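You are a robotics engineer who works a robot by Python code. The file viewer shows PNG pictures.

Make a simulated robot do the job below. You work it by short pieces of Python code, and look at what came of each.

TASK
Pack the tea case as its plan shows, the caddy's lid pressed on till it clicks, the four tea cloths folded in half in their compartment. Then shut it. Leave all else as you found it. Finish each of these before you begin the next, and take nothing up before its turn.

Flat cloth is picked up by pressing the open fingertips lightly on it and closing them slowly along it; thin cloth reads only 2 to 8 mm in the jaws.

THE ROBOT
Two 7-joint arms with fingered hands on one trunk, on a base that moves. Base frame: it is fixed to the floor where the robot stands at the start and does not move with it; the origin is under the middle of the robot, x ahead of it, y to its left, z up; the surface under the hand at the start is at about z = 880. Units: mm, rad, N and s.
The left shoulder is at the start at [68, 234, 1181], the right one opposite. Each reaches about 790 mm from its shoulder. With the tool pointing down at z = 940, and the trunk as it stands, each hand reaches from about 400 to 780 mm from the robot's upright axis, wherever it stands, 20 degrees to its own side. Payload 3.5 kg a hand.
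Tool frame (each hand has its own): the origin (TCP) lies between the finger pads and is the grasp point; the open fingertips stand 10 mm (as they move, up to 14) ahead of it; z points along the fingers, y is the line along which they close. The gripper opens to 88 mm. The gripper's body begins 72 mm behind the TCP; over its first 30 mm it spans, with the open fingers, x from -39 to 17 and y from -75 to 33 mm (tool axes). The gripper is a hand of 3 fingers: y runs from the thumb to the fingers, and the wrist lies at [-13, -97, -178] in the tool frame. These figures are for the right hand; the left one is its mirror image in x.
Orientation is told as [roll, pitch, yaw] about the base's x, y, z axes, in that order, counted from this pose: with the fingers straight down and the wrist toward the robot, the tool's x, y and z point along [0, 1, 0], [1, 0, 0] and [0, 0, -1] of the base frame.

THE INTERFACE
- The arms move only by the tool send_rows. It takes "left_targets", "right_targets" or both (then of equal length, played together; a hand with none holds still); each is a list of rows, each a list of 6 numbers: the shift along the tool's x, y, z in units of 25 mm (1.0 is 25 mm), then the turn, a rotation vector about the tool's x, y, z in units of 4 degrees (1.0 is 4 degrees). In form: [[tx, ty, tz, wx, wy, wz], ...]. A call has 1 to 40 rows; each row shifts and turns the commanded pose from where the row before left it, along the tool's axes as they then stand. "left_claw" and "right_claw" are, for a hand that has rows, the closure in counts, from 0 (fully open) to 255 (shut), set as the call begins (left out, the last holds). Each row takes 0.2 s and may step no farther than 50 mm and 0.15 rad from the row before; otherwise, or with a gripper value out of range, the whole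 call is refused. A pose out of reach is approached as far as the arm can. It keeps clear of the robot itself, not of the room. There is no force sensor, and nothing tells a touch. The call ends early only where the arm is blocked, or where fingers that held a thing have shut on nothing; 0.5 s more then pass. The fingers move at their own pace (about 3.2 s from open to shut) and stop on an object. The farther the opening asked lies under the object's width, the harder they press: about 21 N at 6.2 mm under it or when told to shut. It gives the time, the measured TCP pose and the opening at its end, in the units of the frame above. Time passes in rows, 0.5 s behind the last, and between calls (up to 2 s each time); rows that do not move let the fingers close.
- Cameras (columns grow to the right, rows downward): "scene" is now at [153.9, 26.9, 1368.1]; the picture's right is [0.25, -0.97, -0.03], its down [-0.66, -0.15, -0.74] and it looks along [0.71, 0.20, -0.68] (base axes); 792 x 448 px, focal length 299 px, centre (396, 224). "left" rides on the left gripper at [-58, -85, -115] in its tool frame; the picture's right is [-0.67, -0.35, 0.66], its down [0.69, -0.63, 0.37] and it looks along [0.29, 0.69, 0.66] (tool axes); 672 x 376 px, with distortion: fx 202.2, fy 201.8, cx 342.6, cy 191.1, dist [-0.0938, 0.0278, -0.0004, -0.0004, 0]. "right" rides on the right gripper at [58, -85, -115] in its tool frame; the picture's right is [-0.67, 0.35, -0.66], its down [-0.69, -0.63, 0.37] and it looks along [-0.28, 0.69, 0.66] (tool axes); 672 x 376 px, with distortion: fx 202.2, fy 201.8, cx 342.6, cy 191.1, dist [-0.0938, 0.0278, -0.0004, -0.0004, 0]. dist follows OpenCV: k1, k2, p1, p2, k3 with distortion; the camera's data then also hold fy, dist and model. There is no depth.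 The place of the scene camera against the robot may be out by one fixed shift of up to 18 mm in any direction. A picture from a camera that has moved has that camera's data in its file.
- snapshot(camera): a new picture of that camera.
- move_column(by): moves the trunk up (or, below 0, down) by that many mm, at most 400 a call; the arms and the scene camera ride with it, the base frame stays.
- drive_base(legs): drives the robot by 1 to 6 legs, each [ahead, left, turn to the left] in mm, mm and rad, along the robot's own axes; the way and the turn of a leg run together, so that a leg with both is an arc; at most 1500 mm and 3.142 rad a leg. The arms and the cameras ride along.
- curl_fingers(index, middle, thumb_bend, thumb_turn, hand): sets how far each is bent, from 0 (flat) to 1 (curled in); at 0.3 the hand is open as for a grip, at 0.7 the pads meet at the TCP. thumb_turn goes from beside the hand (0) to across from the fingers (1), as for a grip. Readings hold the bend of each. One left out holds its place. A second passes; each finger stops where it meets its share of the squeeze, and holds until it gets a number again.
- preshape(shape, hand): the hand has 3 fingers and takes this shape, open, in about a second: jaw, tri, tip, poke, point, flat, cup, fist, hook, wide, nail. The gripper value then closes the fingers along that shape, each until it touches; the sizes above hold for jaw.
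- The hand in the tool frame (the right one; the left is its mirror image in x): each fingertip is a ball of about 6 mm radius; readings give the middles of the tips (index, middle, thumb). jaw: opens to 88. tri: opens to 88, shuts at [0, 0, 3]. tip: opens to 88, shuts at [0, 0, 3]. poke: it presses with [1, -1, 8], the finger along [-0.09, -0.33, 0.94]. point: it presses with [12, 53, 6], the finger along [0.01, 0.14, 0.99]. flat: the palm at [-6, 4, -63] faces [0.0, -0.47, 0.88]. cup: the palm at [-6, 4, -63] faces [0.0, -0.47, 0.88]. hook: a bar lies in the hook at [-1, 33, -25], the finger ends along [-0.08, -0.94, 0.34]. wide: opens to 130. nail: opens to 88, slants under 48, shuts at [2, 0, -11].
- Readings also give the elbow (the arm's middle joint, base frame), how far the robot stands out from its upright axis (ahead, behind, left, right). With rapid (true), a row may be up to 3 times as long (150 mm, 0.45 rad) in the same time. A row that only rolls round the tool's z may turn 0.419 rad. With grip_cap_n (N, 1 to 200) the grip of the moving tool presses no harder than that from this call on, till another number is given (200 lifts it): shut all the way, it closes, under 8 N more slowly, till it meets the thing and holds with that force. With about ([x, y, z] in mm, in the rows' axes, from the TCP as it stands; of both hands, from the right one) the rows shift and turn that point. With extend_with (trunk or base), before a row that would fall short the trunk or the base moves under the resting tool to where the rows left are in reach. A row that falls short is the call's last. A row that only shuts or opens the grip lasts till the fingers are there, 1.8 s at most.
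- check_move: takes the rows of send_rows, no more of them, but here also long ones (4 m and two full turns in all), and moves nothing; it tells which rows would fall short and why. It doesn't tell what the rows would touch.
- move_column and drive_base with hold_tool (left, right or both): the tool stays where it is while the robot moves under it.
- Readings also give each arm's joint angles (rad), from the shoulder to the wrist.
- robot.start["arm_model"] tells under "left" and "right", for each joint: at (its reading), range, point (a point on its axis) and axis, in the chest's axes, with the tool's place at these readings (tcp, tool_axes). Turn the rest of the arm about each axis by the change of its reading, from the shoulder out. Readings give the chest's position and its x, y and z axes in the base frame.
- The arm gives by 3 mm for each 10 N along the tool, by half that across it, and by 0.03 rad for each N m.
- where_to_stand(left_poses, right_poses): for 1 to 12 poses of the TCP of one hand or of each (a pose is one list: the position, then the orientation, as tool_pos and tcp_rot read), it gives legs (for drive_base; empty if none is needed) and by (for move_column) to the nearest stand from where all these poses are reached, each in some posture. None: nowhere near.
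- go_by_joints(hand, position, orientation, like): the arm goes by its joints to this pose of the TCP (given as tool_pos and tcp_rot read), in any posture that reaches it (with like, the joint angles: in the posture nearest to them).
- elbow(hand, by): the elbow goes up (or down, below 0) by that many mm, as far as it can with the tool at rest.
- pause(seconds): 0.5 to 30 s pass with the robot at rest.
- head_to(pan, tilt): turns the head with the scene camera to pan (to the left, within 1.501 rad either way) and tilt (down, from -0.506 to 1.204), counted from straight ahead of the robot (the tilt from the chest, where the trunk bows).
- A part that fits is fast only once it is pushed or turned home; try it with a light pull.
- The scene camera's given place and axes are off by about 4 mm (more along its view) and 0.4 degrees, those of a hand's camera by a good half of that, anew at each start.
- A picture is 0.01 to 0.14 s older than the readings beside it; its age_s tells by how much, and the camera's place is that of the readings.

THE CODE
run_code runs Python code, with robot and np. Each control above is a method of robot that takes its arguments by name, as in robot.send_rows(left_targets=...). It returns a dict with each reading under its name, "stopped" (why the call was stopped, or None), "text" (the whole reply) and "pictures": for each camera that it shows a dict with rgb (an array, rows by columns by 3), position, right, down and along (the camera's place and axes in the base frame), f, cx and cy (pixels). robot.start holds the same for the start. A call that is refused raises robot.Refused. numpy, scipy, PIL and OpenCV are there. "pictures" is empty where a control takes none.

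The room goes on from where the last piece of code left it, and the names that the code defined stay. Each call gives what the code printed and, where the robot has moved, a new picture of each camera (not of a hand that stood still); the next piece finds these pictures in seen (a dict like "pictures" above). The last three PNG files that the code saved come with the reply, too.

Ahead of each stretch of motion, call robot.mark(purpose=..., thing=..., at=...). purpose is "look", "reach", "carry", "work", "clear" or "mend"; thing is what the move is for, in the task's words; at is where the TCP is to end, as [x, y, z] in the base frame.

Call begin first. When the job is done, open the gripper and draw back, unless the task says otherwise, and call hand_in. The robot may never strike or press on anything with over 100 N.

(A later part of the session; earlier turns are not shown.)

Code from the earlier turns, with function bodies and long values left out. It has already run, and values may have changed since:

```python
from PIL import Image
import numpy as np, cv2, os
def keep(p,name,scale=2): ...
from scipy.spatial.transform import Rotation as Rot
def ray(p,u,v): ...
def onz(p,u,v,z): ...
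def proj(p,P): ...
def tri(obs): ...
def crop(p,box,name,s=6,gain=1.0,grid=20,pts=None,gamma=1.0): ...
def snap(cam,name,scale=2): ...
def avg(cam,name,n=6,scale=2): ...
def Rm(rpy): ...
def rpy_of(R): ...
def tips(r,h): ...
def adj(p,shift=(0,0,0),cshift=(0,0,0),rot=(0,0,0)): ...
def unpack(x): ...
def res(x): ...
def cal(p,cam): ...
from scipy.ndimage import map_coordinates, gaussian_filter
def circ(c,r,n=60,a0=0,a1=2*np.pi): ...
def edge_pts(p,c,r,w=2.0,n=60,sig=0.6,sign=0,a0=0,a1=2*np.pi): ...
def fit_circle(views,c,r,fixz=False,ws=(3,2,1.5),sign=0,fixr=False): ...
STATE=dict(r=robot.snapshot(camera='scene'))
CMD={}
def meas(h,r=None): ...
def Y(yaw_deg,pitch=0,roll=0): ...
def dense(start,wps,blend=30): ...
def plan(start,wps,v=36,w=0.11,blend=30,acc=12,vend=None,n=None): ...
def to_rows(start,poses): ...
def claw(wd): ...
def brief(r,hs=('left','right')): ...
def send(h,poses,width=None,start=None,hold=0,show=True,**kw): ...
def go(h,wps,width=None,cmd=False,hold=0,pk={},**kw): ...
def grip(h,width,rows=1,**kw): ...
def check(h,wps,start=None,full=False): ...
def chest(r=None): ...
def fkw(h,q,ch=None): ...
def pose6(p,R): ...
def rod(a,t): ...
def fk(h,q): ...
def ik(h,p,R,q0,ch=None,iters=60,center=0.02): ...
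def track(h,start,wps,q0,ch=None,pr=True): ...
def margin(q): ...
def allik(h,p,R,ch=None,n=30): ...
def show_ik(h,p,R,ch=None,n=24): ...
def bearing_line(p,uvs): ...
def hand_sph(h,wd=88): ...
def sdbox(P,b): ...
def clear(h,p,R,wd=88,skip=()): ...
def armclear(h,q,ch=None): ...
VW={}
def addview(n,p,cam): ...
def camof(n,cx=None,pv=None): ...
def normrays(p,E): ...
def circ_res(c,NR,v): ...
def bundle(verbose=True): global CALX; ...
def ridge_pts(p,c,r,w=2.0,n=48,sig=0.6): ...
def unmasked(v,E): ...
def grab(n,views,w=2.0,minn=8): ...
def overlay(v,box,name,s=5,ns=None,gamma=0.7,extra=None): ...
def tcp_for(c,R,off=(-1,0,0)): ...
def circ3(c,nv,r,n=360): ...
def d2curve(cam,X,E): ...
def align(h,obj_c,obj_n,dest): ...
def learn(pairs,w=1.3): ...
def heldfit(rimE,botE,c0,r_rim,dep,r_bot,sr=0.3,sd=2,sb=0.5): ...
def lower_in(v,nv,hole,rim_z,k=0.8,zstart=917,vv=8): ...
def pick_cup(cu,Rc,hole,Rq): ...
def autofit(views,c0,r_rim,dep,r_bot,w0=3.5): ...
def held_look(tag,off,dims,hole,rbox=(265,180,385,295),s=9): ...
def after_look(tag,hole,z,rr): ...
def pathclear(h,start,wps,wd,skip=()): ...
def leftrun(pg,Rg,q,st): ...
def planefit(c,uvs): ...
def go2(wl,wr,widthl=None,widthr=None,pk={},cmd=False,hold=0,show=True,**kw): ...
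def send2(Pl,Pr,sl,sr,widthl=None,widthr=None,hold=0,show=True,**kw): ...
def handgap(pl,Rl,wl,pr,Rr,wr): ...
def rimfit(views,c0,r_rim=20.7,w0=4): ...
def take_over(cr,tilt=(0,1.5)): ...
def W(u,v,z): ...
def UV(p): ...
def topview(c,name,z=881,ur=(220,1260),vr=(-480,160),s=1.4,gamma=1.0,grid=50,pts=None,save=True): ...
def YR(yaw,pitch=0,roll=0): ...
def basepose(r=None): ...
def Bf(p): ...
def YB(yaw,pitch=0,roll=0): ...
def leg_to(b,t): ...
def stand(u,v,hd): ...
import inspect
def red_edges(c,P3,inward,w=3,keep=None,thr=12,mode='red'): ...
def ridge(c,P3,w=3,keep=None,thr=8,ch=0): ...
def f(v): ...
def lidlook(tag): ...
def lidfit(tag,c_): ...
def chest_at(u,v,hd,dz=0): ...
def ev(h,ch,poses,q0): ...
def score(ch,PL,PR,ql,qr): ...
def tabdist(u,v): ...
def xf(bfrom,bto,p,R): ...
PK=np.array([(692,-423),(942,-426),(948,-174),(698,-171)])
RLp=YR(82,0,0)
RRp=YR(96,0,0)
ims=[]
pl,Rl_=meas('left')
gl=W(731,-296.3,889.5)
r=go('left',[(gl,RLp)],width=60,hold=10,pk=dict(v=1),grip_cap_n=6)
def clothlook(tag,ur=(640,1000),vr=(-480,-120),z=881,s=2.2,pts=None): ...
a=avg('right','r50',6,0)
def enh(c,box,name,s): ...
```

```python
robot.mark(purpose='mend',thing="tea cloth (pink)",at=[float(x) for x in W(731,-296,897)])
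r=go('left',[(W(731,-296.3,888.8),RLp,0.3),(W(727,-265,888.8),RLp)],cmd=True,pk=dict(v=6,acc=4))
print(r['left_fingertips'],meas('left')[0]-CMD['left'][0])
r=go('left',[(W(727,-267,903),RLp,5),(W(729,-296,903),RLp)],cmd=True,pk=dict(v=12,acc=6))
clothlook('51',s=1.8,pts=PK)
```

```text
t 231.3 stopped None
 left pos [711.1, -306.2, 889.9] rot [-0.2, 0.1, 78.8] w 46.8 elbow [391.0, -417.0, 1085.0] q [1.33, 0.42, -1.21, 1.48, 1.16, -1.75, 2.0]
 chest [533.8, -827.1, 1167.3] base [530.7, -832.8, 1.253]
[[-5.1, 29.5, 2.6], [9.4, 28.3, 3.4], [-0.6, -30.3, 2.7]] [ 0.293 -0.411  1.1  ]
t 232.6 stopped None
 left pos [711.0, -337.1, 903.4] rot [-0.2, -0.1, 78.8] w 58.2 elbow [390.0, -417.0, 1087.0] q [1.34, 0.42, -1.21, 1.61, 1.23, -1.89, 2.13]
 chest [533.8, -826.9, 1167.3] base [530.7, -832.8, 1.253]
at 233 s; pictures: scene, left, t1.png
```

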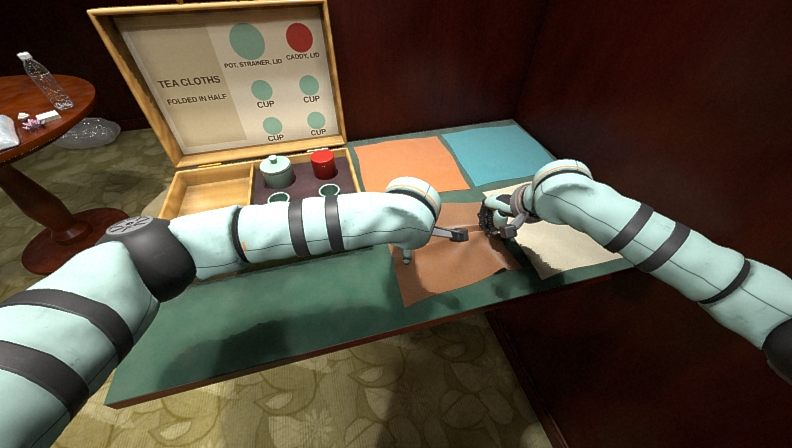

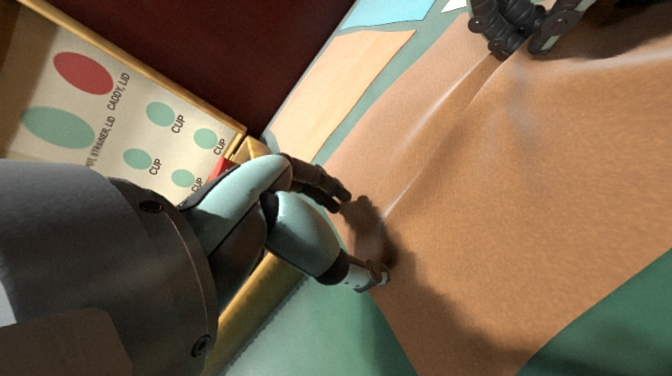

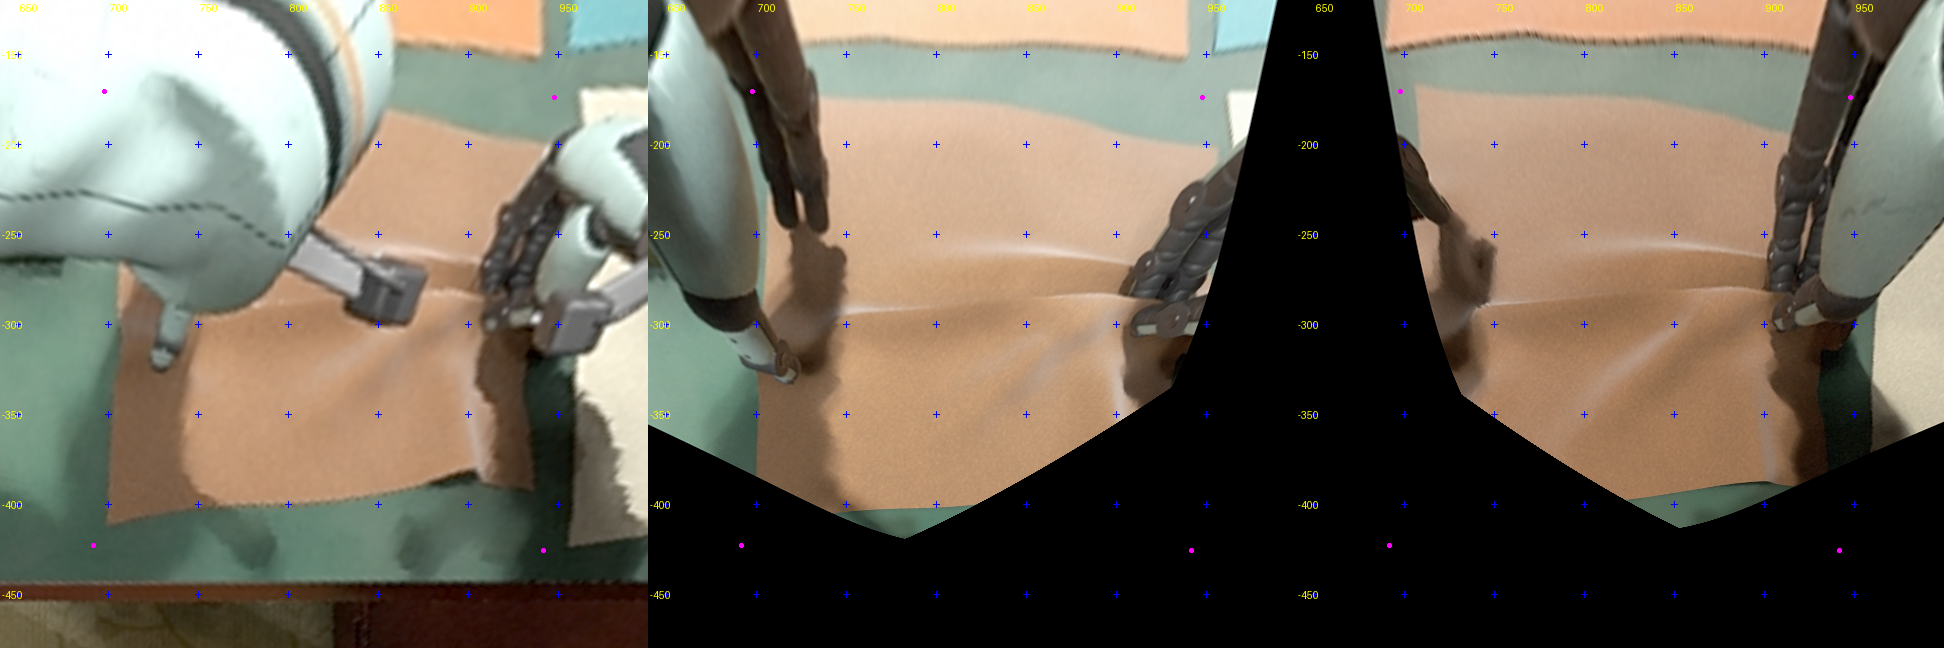

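```python
gl=W(735,-291.5,889.3)
robot.mark(purpose='mend',thing="tea cloth (pink)",at=[float(x) for x in gl])
r=go('left',[(gl+[0,0,8],RLp,2),(gl,RLp)],cmd=True,width=54,pk=dict(v=6,acc=4,vend=1.5),grip_cap_n=12)
print(meas('left')[0]-gl,r['left_fingertips'])
r=grip('left',16,grip_cap_n=12)
clothlook('52',s=1.8,pts=PK)
crop(camof('L52'),(290,160,430,300),'c',s=7,gamma=0.5,grid=10)
crop(camof('R52'),(90,0,240,90),'c2',s=6,gamma=0.5,grid=10)
```

```text
t 234.0 stopped None
 left pos [717.6, -332.9, 890.0] rot [-0.2, 0.0, 78.8] w 52.9 elbow [397.0, -420.0, 1081.0] q [1.32, 0.4, -1.22, 1.55, 1.18, -1.84, 2.1]
 chest [533.9, -826.9, 1167.3] base [530.7, -832.8, 1.253]
[ 0.308 -0.2    0.7  ] [[-5.6, 31.6, 2.6], [9.3, 32.8, 3.3], [-0.2, -32.5, 3.7]]
grip 13.4 None [[-4.0, 7.3, 1.4], [8.9, 9.9, 1.1], [-1.2, -5.0, -0.1]] [717.5, -332.9, 890.3]
at 235 s; pictures: scene, left, t1.png, c.png, c2.png
```

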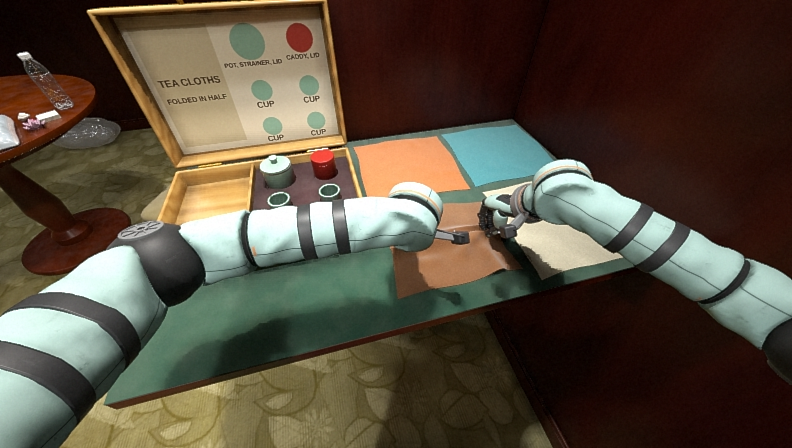

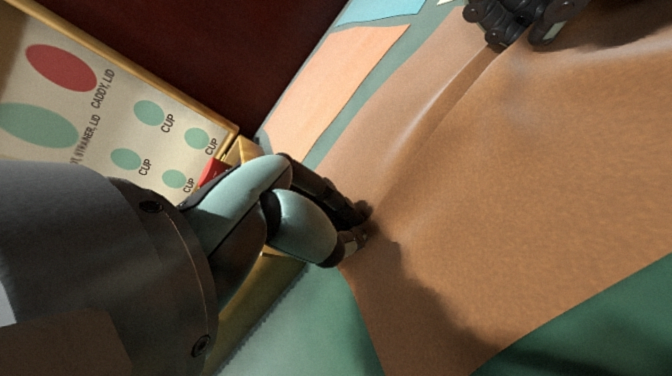

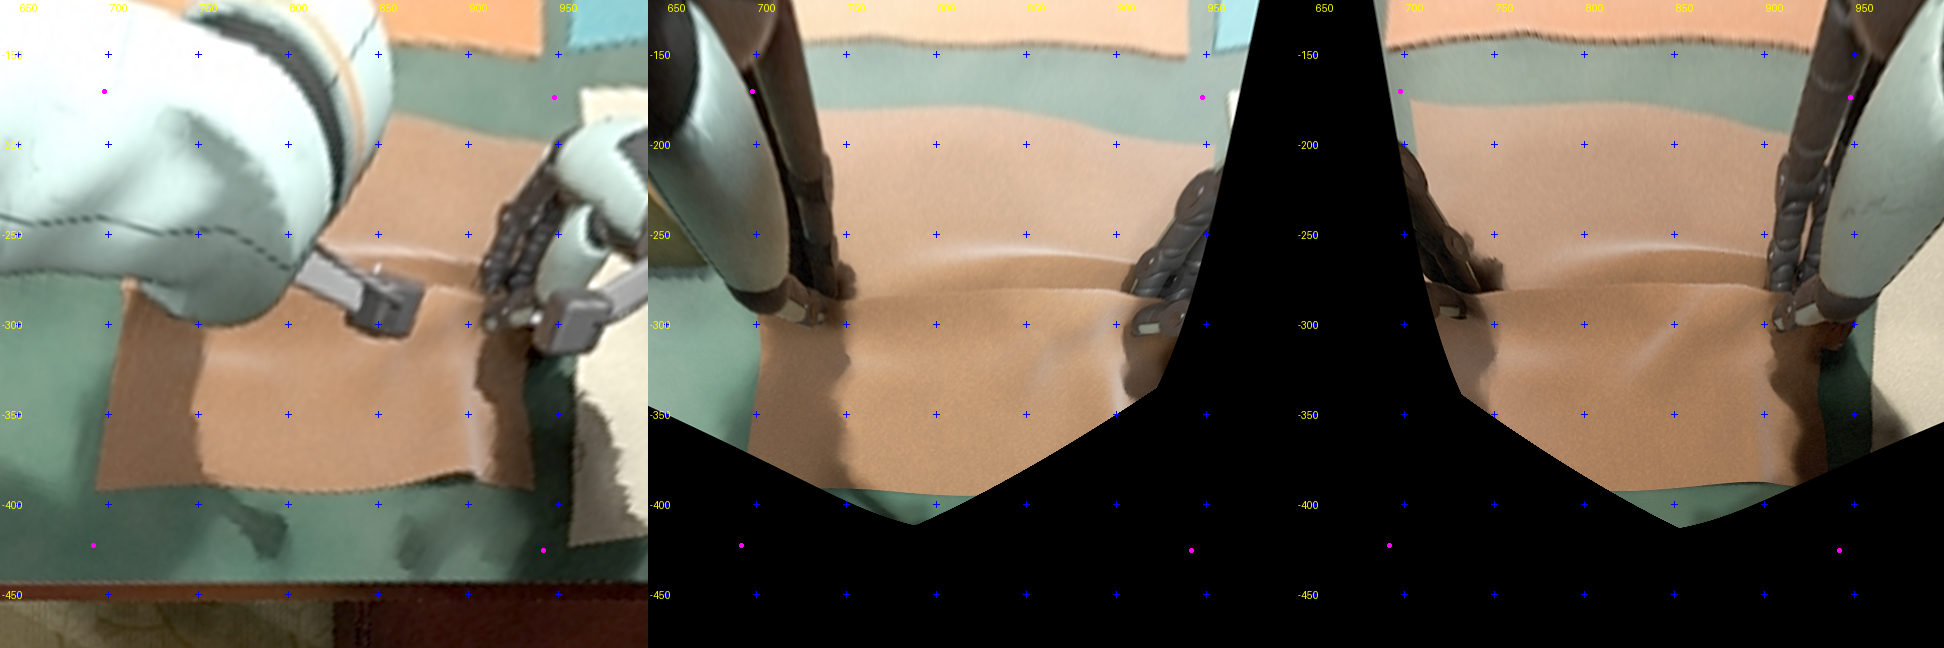

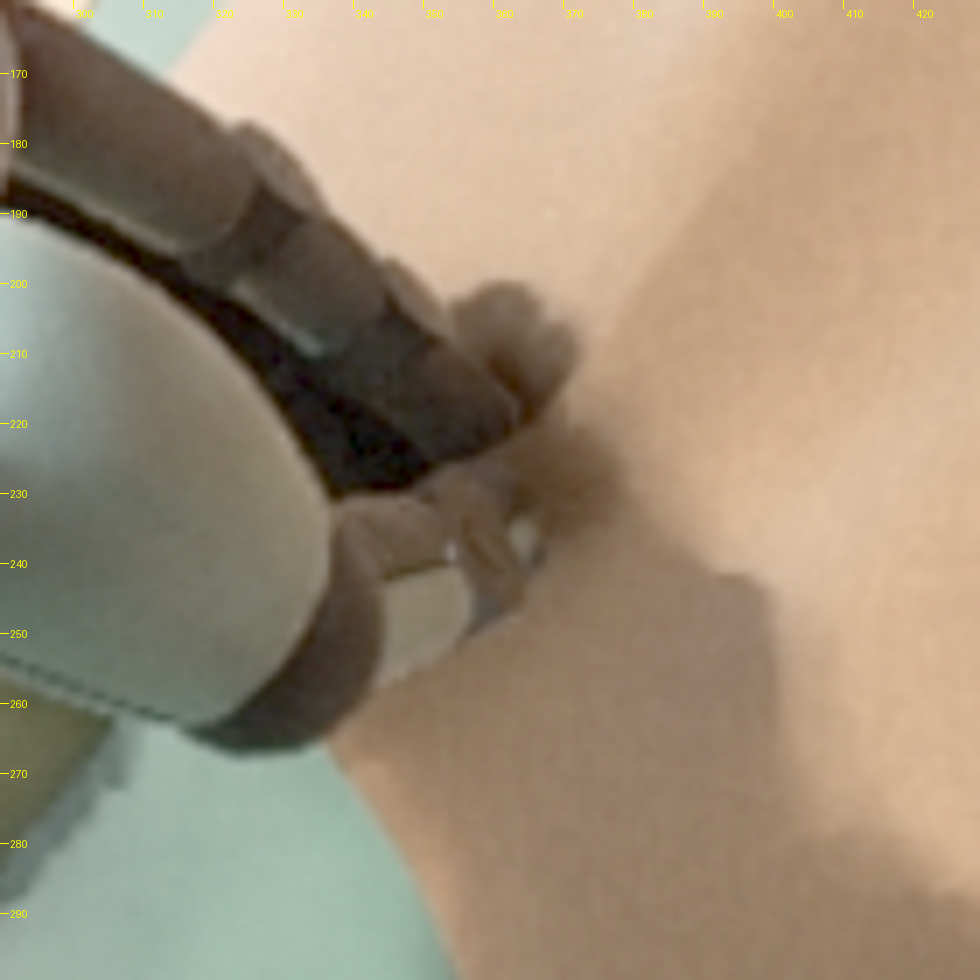

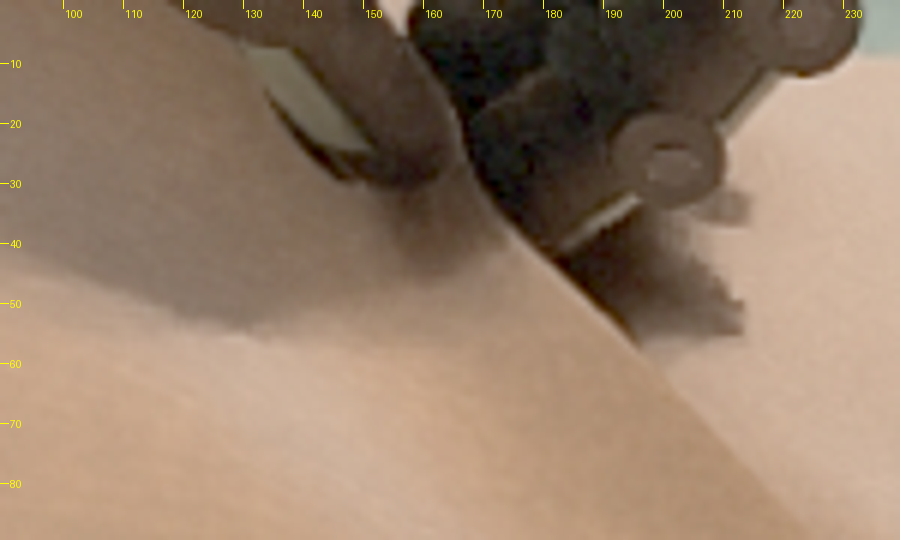

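```python
r=grip('left',0,grip_cap_n=9)
robot.mark(purpose='carry',thing="tea cloth (pink)",at=[float(x) for x in W(909,-299,1030)])
pl=CMD['left'][0]; pr=CMD['right'][0]
r=go2([(pl+[0,0,45],RLp)],[(pr+[0,0,43.5],RRp)],cmd=True,pk=dict(v=10,acc=3))
print(r['left_fingertips'],r['right_fingertips'])
clothlook('53',s=1.8,pts=PK)
```

```text
grip 9.1 None [[-4.7, 6.0, 2.0], [9.3, 7.3, 2.4], [-0.6, -6.1, -0.5]] [717.4, -333.0, 890.6]
t 238.3 stopped None
 left pos [717.6, -333.0, 934.4] rot [-0.2, 0.0, 78.8] w 5.9 elbow [397.0, -414.0, 1103.0] q [1.39, 0.42, -1.16, 1.6, 1.3, -1.94, 2.13]
 right pos [891.3, -350.1, 933.6] rot [0.0, 0.1, 92.9] w 3.6 elbow [1025.0, -708.0, 1075.0] q [0.98, 0.94, -0.74, 1.73, 1.34, -1.38, 0.9]
 chest [534.1, -826.5, 1167.3] base [530.7, -832.8, 1.253]
[[-5.3, 6.3, 3.0], [8.6, 3.2, 0.3], [-0.3, -6.1, 1.4]] [[4.9, 8.4, 1.1], [-9.2, -1.6, 2.7], [3.3, -3.1, -0.1]]
at 238 s; pictures: scene, right, left, t1.png
```

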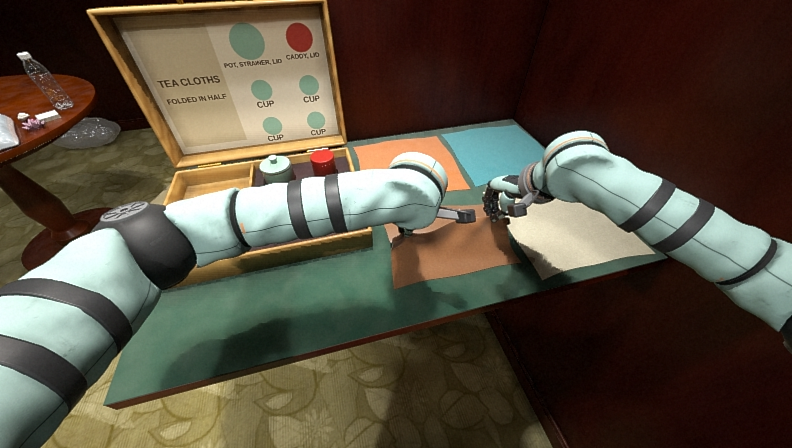

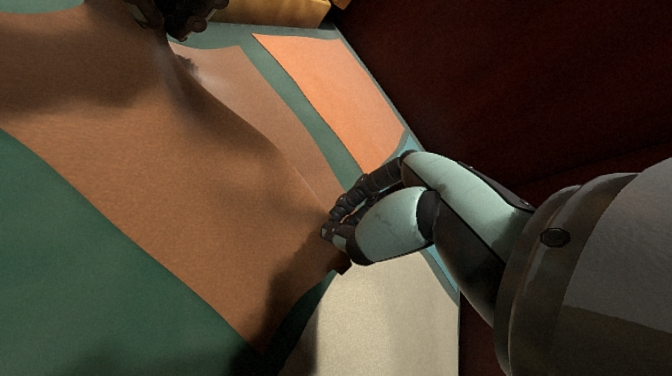

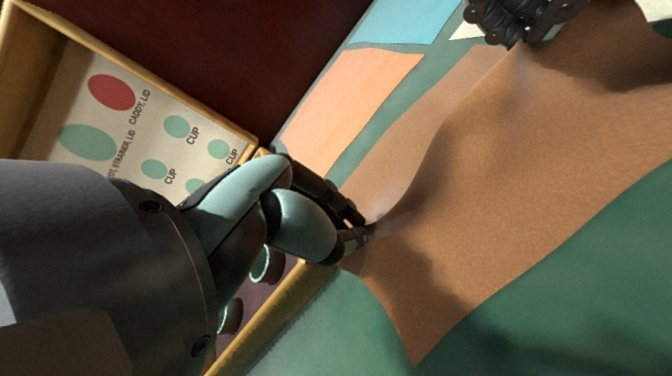

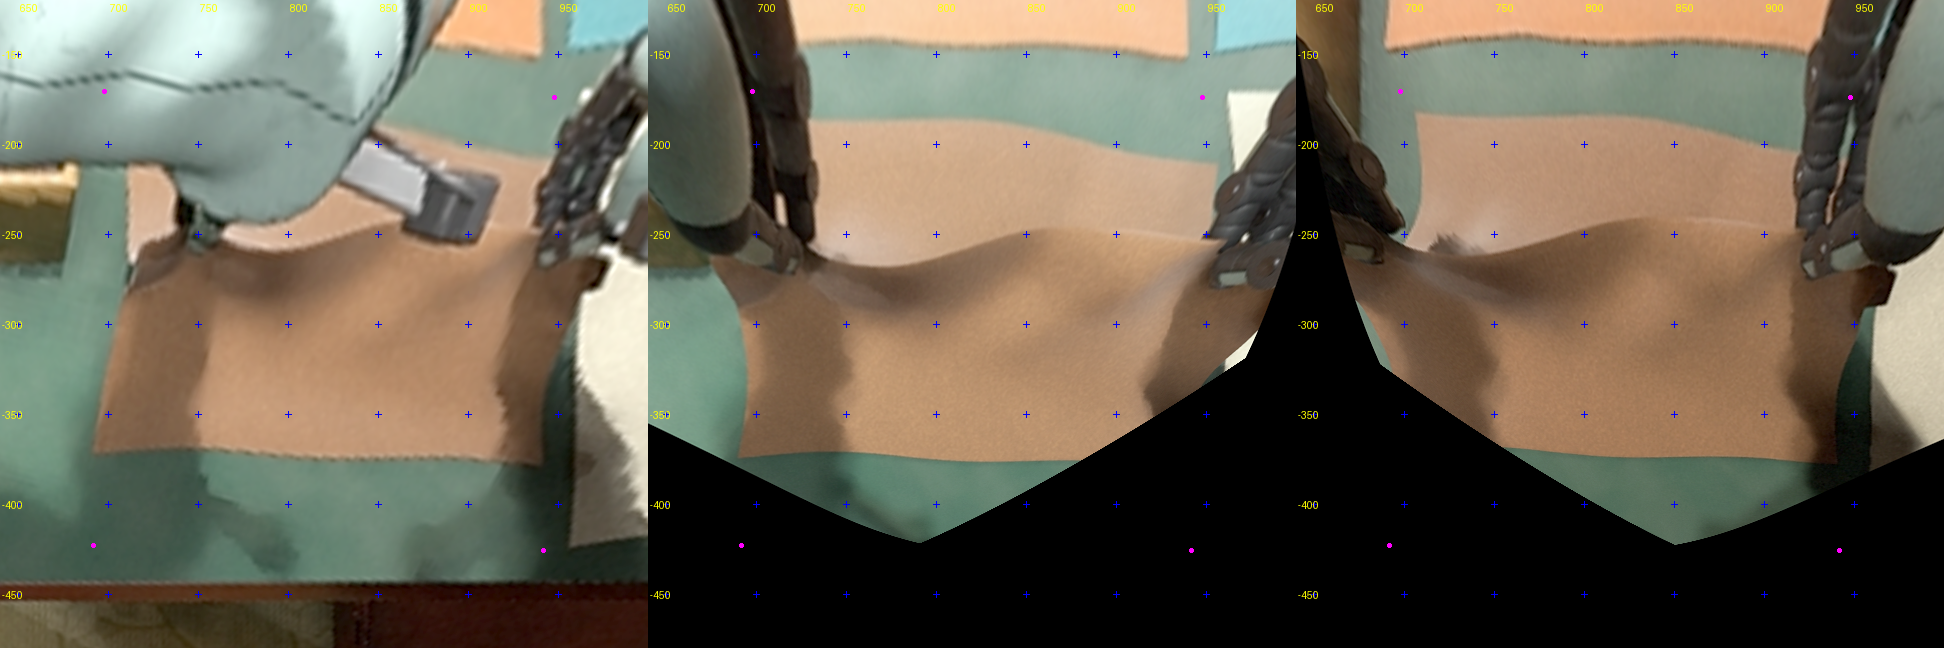

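```python
pl=W(733,-300,1092); pr=W(911,-300,1092); RLc=YR(84,-15,0); RRc=YR(96,-15,0)
wl=[(W(734.5,-293,1010),YR(83,-5,0),30),(pl,RLc)]; wr=[(W(909.5,-299,1010),YR(96,-5,0),30),(pr,RRc)]
check('left',wl); check('right',wr)
robot.mark(purpose='carry',thing="tea cloth (pink)",at=[float(x) for x in pr])
r=go2(wl,wr,cmd=True,pk=dict(v=20,acc=5))
print(r['left_fingertips'],r['right_fingertips'],r['stands out'])
b=avg('scene','h54',3,0); addview('H54',b,'scene')
a=avg('left','l54',3,2); addview('L54',a,'left'); a=avg('right','r54',3,2); addview('R54',a,'right')
crop(camof('H54'),(360,90,600,290),'c',s=5,gamma=0.7)
```

```text
every row is in reach
left fingertips at the last pose, as now bent (base frame): [[721.0, -335.0, 1091.0], [707.0, -336.0, 1092.0], [714.0, -347.0, 1089.0]]
every row is in reach
right fingertips at the last pose, as now bent (base frame): [[886.0, -343.0, 1094.0], [900.0, -353.0, 1089.0], [889.0, -355.0, 1092.0]]
t 241.1 stopped None
 left pos [714.9, -341.2, 1091.6] rot [0.0, -14.9, 80.9] w 5.9 elbow [403.0, -406.0, 1203.0] q [1.68, 0.51, -1.14, 1.78, 1.56, -2.28, 2.43]
 right pos [892.8, -350.8, 1091.9] rot [-0.4, -14.9, 92.8] w 3.6 elbow [1047.0, -721.0, 1136.0] q [1.11, 1.1, -0.59, 1.91, 1.43, -1.41, 1.0]
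 chest [534.1, -826.9, 1168.1] base [530.7, -832.8, 1.253]
[[-5.3, 6.3, 3.0], [9.4, 5.3, 1.2], [-0.3, -6.1, 1.4]] [[4.9, 8.4, 1.1], [-9.2, -1.6, 2.7], [4.3, -3.8, -0.1]] [600.0, 260.0, 320.0, 530.0]
at 242 s; pictures: scene, right, left, l54.png, r54.png, c.png
```

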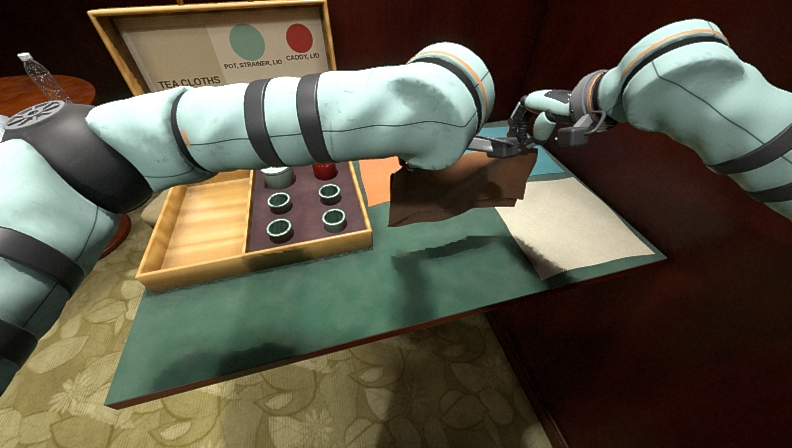

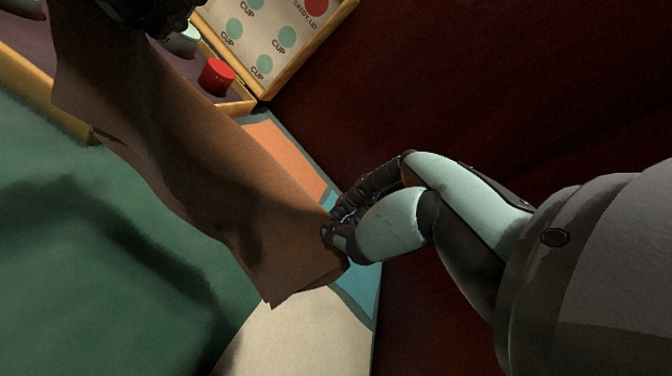

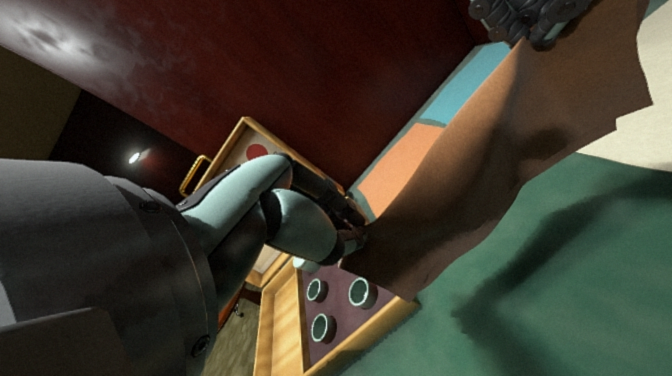

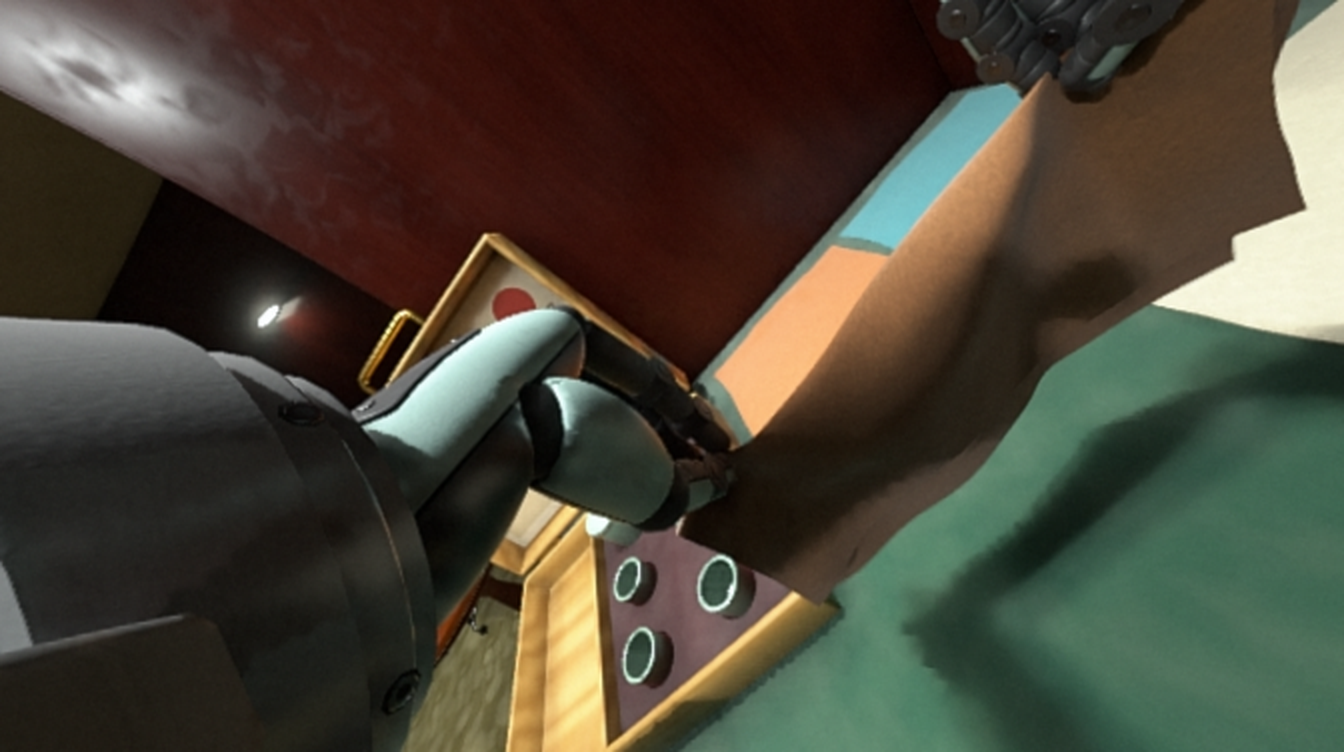

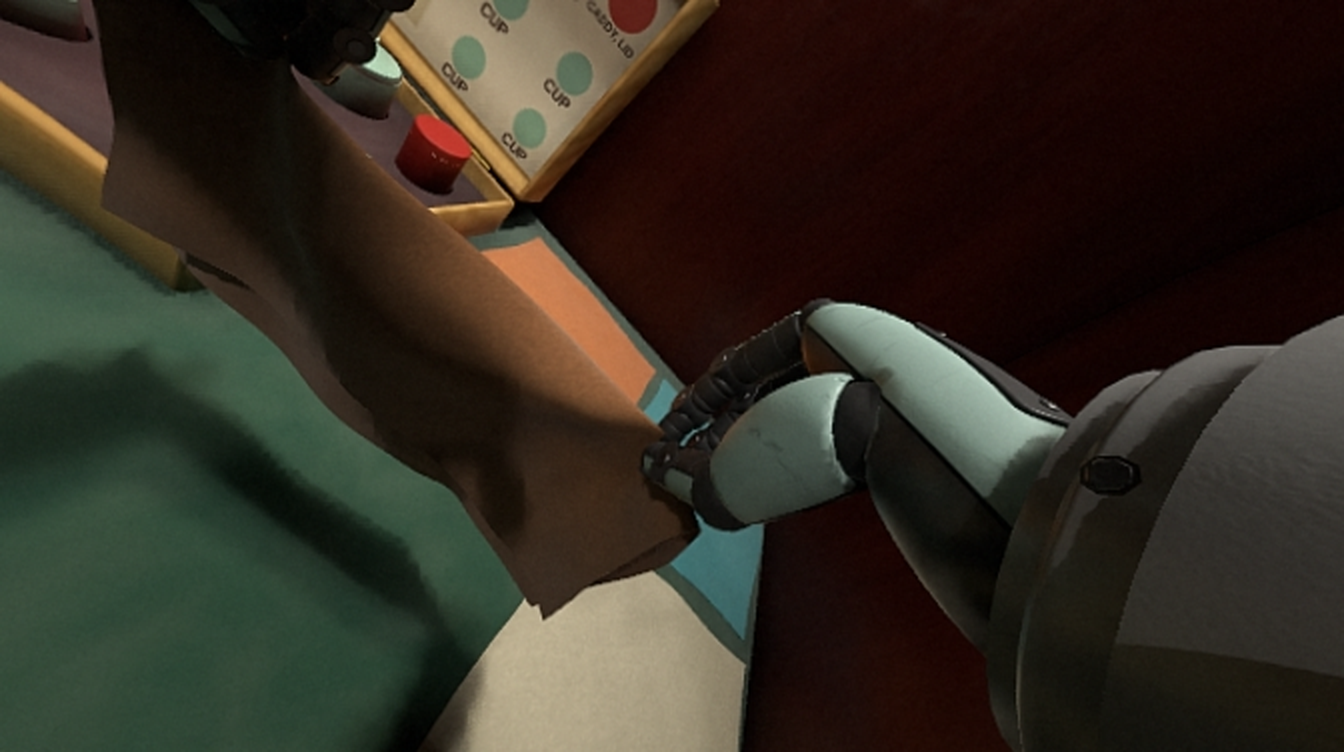

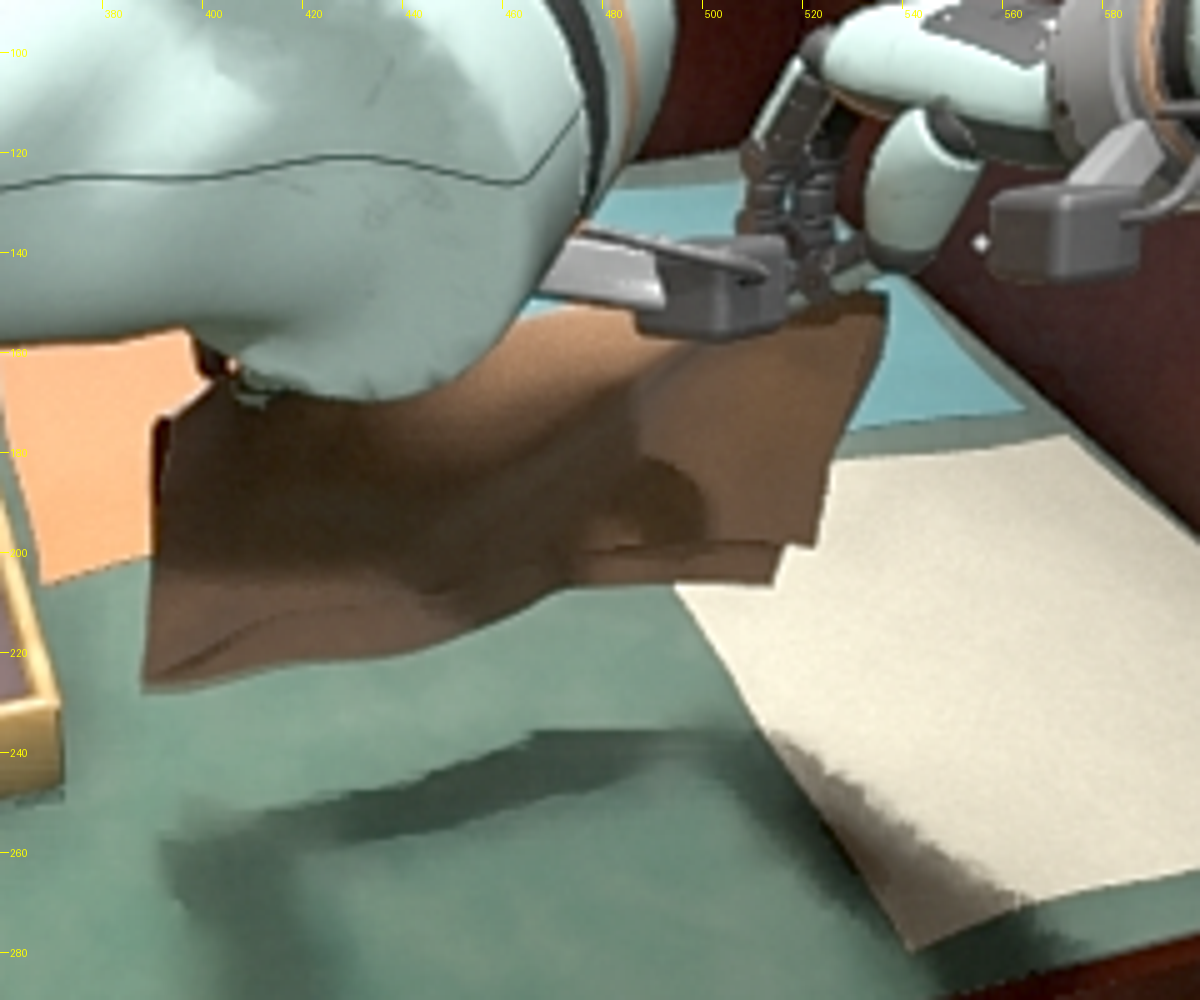

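```python
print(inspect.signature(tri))
def tr(*obs):
    A_=np.zeros((3,3)); b_=np.zeros(3); rays=[]
    for k,u,v in obs:
        c=camof(k); d=np.array(ray(c,u,v)[1] if isinstance(ray(c,u,v),tuple) else ray(c,u,v),float); d/=np.linalg.norm(d); M=np.eye(3)-np.outer(d,d); A_+=M; b_+=M@c['position']; rays.append((c['position'],M))
    p=np.linalg.solve(A_,b_); return UV(p).round(1),[round(float(np.linalg.norm(M@(p-o))),1) for o,M in rays]
print('near-left',tr(('H54',388.5,227.5),('L54',410,300),('R54',51,102)))
print('near-right',tr(('H54',522.5,199),('L54',652,104),('R54',272,309)))
print('far-right',tr(('H54',514,206.5),('L54',616,129),('R54',267,303)))
print('crest-left',tr(('H54',391,173),('L54',338,266)))
print('crest-right',tr(('H54',537,148),('R54',349,266)))
crop(camof('R54'),(30,60,160,170),'c',s=7,gamma=0.45); crop(camof('L54'),(330,200,500,320),'c2',s=6,gamma=0.45)
```

```text
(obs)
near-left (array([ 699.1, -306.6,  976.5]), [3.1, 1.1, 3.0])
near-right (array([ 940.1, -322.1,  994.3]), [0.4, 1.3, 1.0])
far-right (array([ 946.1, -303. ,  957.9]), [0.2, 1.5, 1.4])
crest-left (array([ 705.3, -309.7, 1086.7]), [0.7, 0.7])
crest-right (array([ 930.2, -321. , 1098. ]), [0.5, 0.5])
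at 242 s; pictures: c.png, c2.png
```

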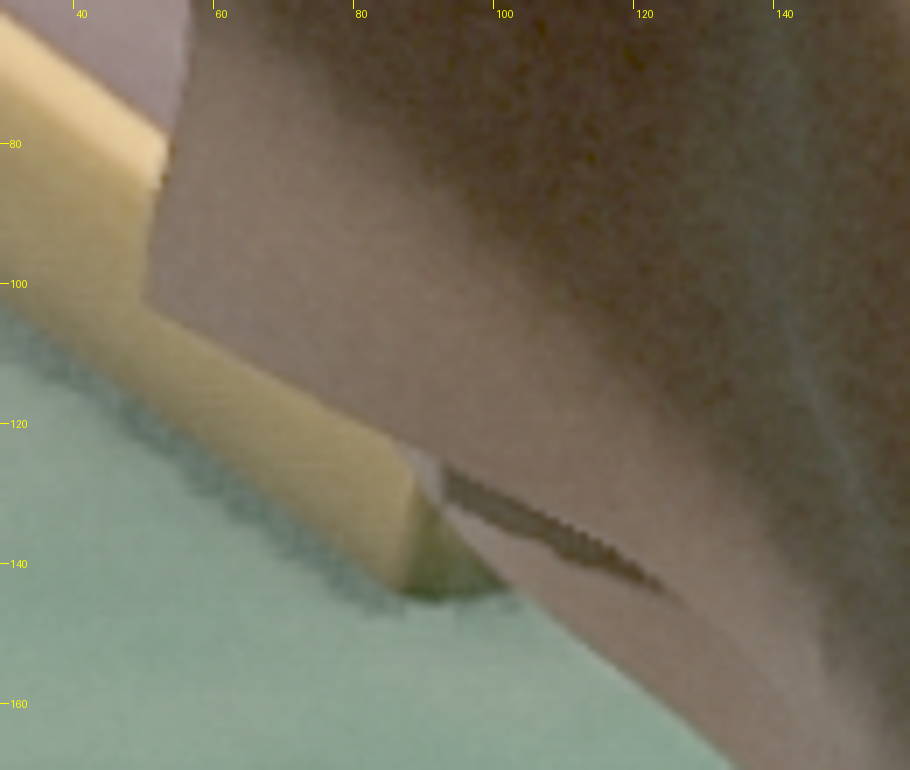

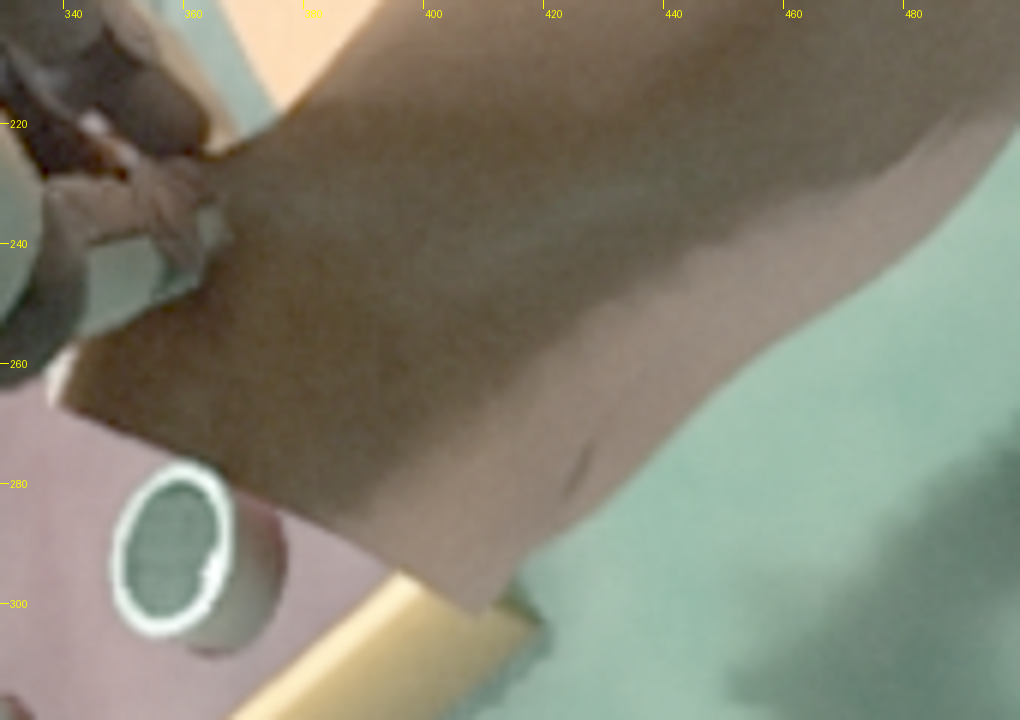

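```python
ims=[]
for k in [k for k in VW if k[0] in 'HS']:
    c=camof(k); a_=UV(c['along']); print(k,UV(c['position']).round(0),int(np.degrees(np.arctan2(a_[1],a_[0]))),int(np.degrees(np.arcsin(-a_[2]))),end='; ')
def arcpts(b,t,n=12):
    lg=leg_to(b,t); out=[]
    for s in np.linspace(0,1,n):
        th=lg[2]*s; M=np.array([[np.sin(th),-(1-np.cos(th))],[1-np.cos(th),np.sin(th)]])/lg[2] if abs(lg[2])>1e-6 else np.eye(2)*s
        d=Rot.from_euler('z',b[2]).as_matrix()[:2,:2]@(M@np.array(lg[:2])); out.append(np.r_[b[:2]+d,b[2]+th])
    return np.array(out)
print()
for Q_ in((-40,-470,25),(-20,-540,30),(-60,-430,20)):
    print(Q_,[round(tabdist(*UV(np.r_[p[:2],0])[:2])) for p in arcpts(basepose(),stand(*Q_))])
    print('   ',score(chest_at(*Q_),[(295,-28,1090,8,-10,0),(295,-28,1000,8,-5,0),(400,-28,905,8,5,0),(410,-28,960,8,0,0)],[(295,-207,1090,20,-10,0),(295,-207,1000,20,-5,0),(400,-207,905,20,5,0),(410,-207,960,20,0,0)],r['left_joint angles'],r['right_joint angles']))
```

```text
S0 [ 160.   37. 1351.] 19 42; H1 [ 141.  -35. 1331.] -27 55; H2 [  99. -100. 1363.] -70 36; H3 [ 106.   81. 1328.] 62 55; H4 [ 145.  -48. 1343.] -32 47; H5 [ 143.  -50. 1345.] -32 47; H6 [ 144.  -50. 1344.] -32 47; H7 [ 145.  -48. 1344.] -32 47; H8 [ 145.  -48. 1344.] -32 47; H9 [ 144.  -50. 1344.] -32 47; H10 [ 146.  -48. 1343.] -32 47; H11 [ 145.  -49. 1344.] -32 47; H13 [ 145.  -48. 1344.] -32 47; H14 [ 146.  -49. 1344.] -32 47; H16 [ 146.  -48. 1343.] -32 47; H18 [ 145.  -49. 1344.] -32 47; H19 [ 146.  -48. 1344.] -32 47; H22 [ 145.  -49. 1346.] -32 47; HB [  51.   77. 1315.] 104 65; H24 [ -11.  -57. 1347.] 0 46; H25 [  -9.  -58. 1346.] 0 46; H27 [  -9.  -56. 1347.] 0 46; H29 [  -9.  -58. 1346.] 0 46; H30 [  -9.  -57. 1346.] 0 46; H31 [ -10.  -58. 1346.] 0 46; H32 [  28. -712. 1346.] 0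 46; H33 [ 585. -517. 1354.] 85 41; H34 [ 585. -517. 1354.] 85 41; H35 [ 585. -517. 1354.] 85 41; H38 [ 585. -517. 1354.] 85 41; H39 [ 585. -517. 1354.] 85 41; H40 [ 585. -518. 1354.] 85 41; H41 [ 586. -519. 1354.] 85 41; H42a [ 585. -517. 1354.] 85 41; H42 [ 585. -517. 1354.] 85 41; H43 [ 585. -517. 1354.] 85 41; H44 [ 585. -517. 1354.] 85 41; H45_958 [ 585. -520. 1354.] 85 41; H45_951 [ 585. -523. 1355.] 85 41; H46a [ 585. -517. 1354.] 85 41; H46 [ 584. -517. 1354.] 85 41; H48 [ 622. -646. 1345.] 74 46; H49 [ 621. -646. 1345.] 74 46; H50 [ 621. -647. 1345.] 74 46; H51 [ 621. -647. 1345.] 74 46; H52 [ 621. -647. 1345.] 74 46; H53 [ 621. -646. 1345.] 74 46; H54 [ 622. -647. 1346.] 74 46; 
(-40, -470, 25) [358, 352, 341, 324, 303, 276, 252, 239, 238, 249, 272, 303]
    [(0, 0.36, 18, 329, 456, np.float64(1.37)), (0, 0.27, 119, 400, 467, np.float64(2.2))]
(-20, -540, 30) [358, 355, 347, 335, 319, 299, 277, 262, 257, 262, 276, 298]
    [(0, 0.57, 32, 378, 494, np.float64(1.27)), (0, 0.3, 119, 451, 502, np.float64(2.2))]
(-60, -430, 20) [358, 352, 340, 321, 297, 268, 245, 235, 239, 257, 286, 322]
    [(0, 0.26, 8, 304, 438, np.float64(1.42)), (0, 0.32, 119, 382, 462, np.float64(2.26))]
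at 242 s; pictures: none, as the robot has not moved
```

```python
Q1=(-30,-520,28); bQ=stand(*Q1)
pe,_=xf(basepose(),bQ,meas('right')[0],np.eye(3))
robot.mark(purpose='carry',thing="tea cloth (pink)",at=[float(x) for x in W(300,-207,1090)])
r=robot.drive_base(legs=[leg_to(basepose(),bQ)]); STATE['r']=r; print(r['stopped'],basepose(),bQ); brief(r)
for h in('left','right'): print(h,UV(meas(h)[0]).round(1),r[h+'_fingertips'])
b=avg('scene','h55',3,2); addview('H55',b,'scene')
CP=np.array([(285,-257),(438,-257),(438,22),(285,22)])
ims=[]
for k,z in(('L47',929),('L47',886),('H35',929),('H55',929)):
    topview(camof(k),'t1',z=z,ur=(250,480),vr=(-290,60),s=2,pts=CP,gamma=0.8); ims.append(np.array(Image.open('t1.png')))
Image.fromarray(np.hstack(ims)).save('t1.png')
```

```text
None [ -60.9  -525.8     0.43] [ -59.432 -517.463    0.432]
t 245.9 stopped None
 left pos [427.5, -320.5, 1091.5] rot [0.1, -14.9, 34.2] w 5.3 elbow [166.0, -137.0, 1203.0] q [1.69, 0.51, -1.14, 1.78, 1.56, -2.28, 2.43]
 right pos [542.2, -456.7, 1091.4] rot [-0.1, -14.9, 46.1] w 3.5 elbow [377.0, -823.0, 1135.0] q [1.11, 1.1, -0.58, 1.91, 1.43, -1.41, 1.0]
 chest [-50.0, -521.6, 1168.1] base [-60.9, -525.8, 0.43]
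left [ 445.  -295.7 1091.5] [[-5.3, 6.3, 3.0], [9.4, 5.3, 1.2], [-1.4, -5.0, 1.5]]
right [ 567.2 -425.2 1091.4] [[7.2, 8.9, 1.2], [-8.9, -3.8, 1.7], [4.3, -3.8, -0.1]]
at 247 s; pictures: scene, right, left, h55.png, t1.png
```

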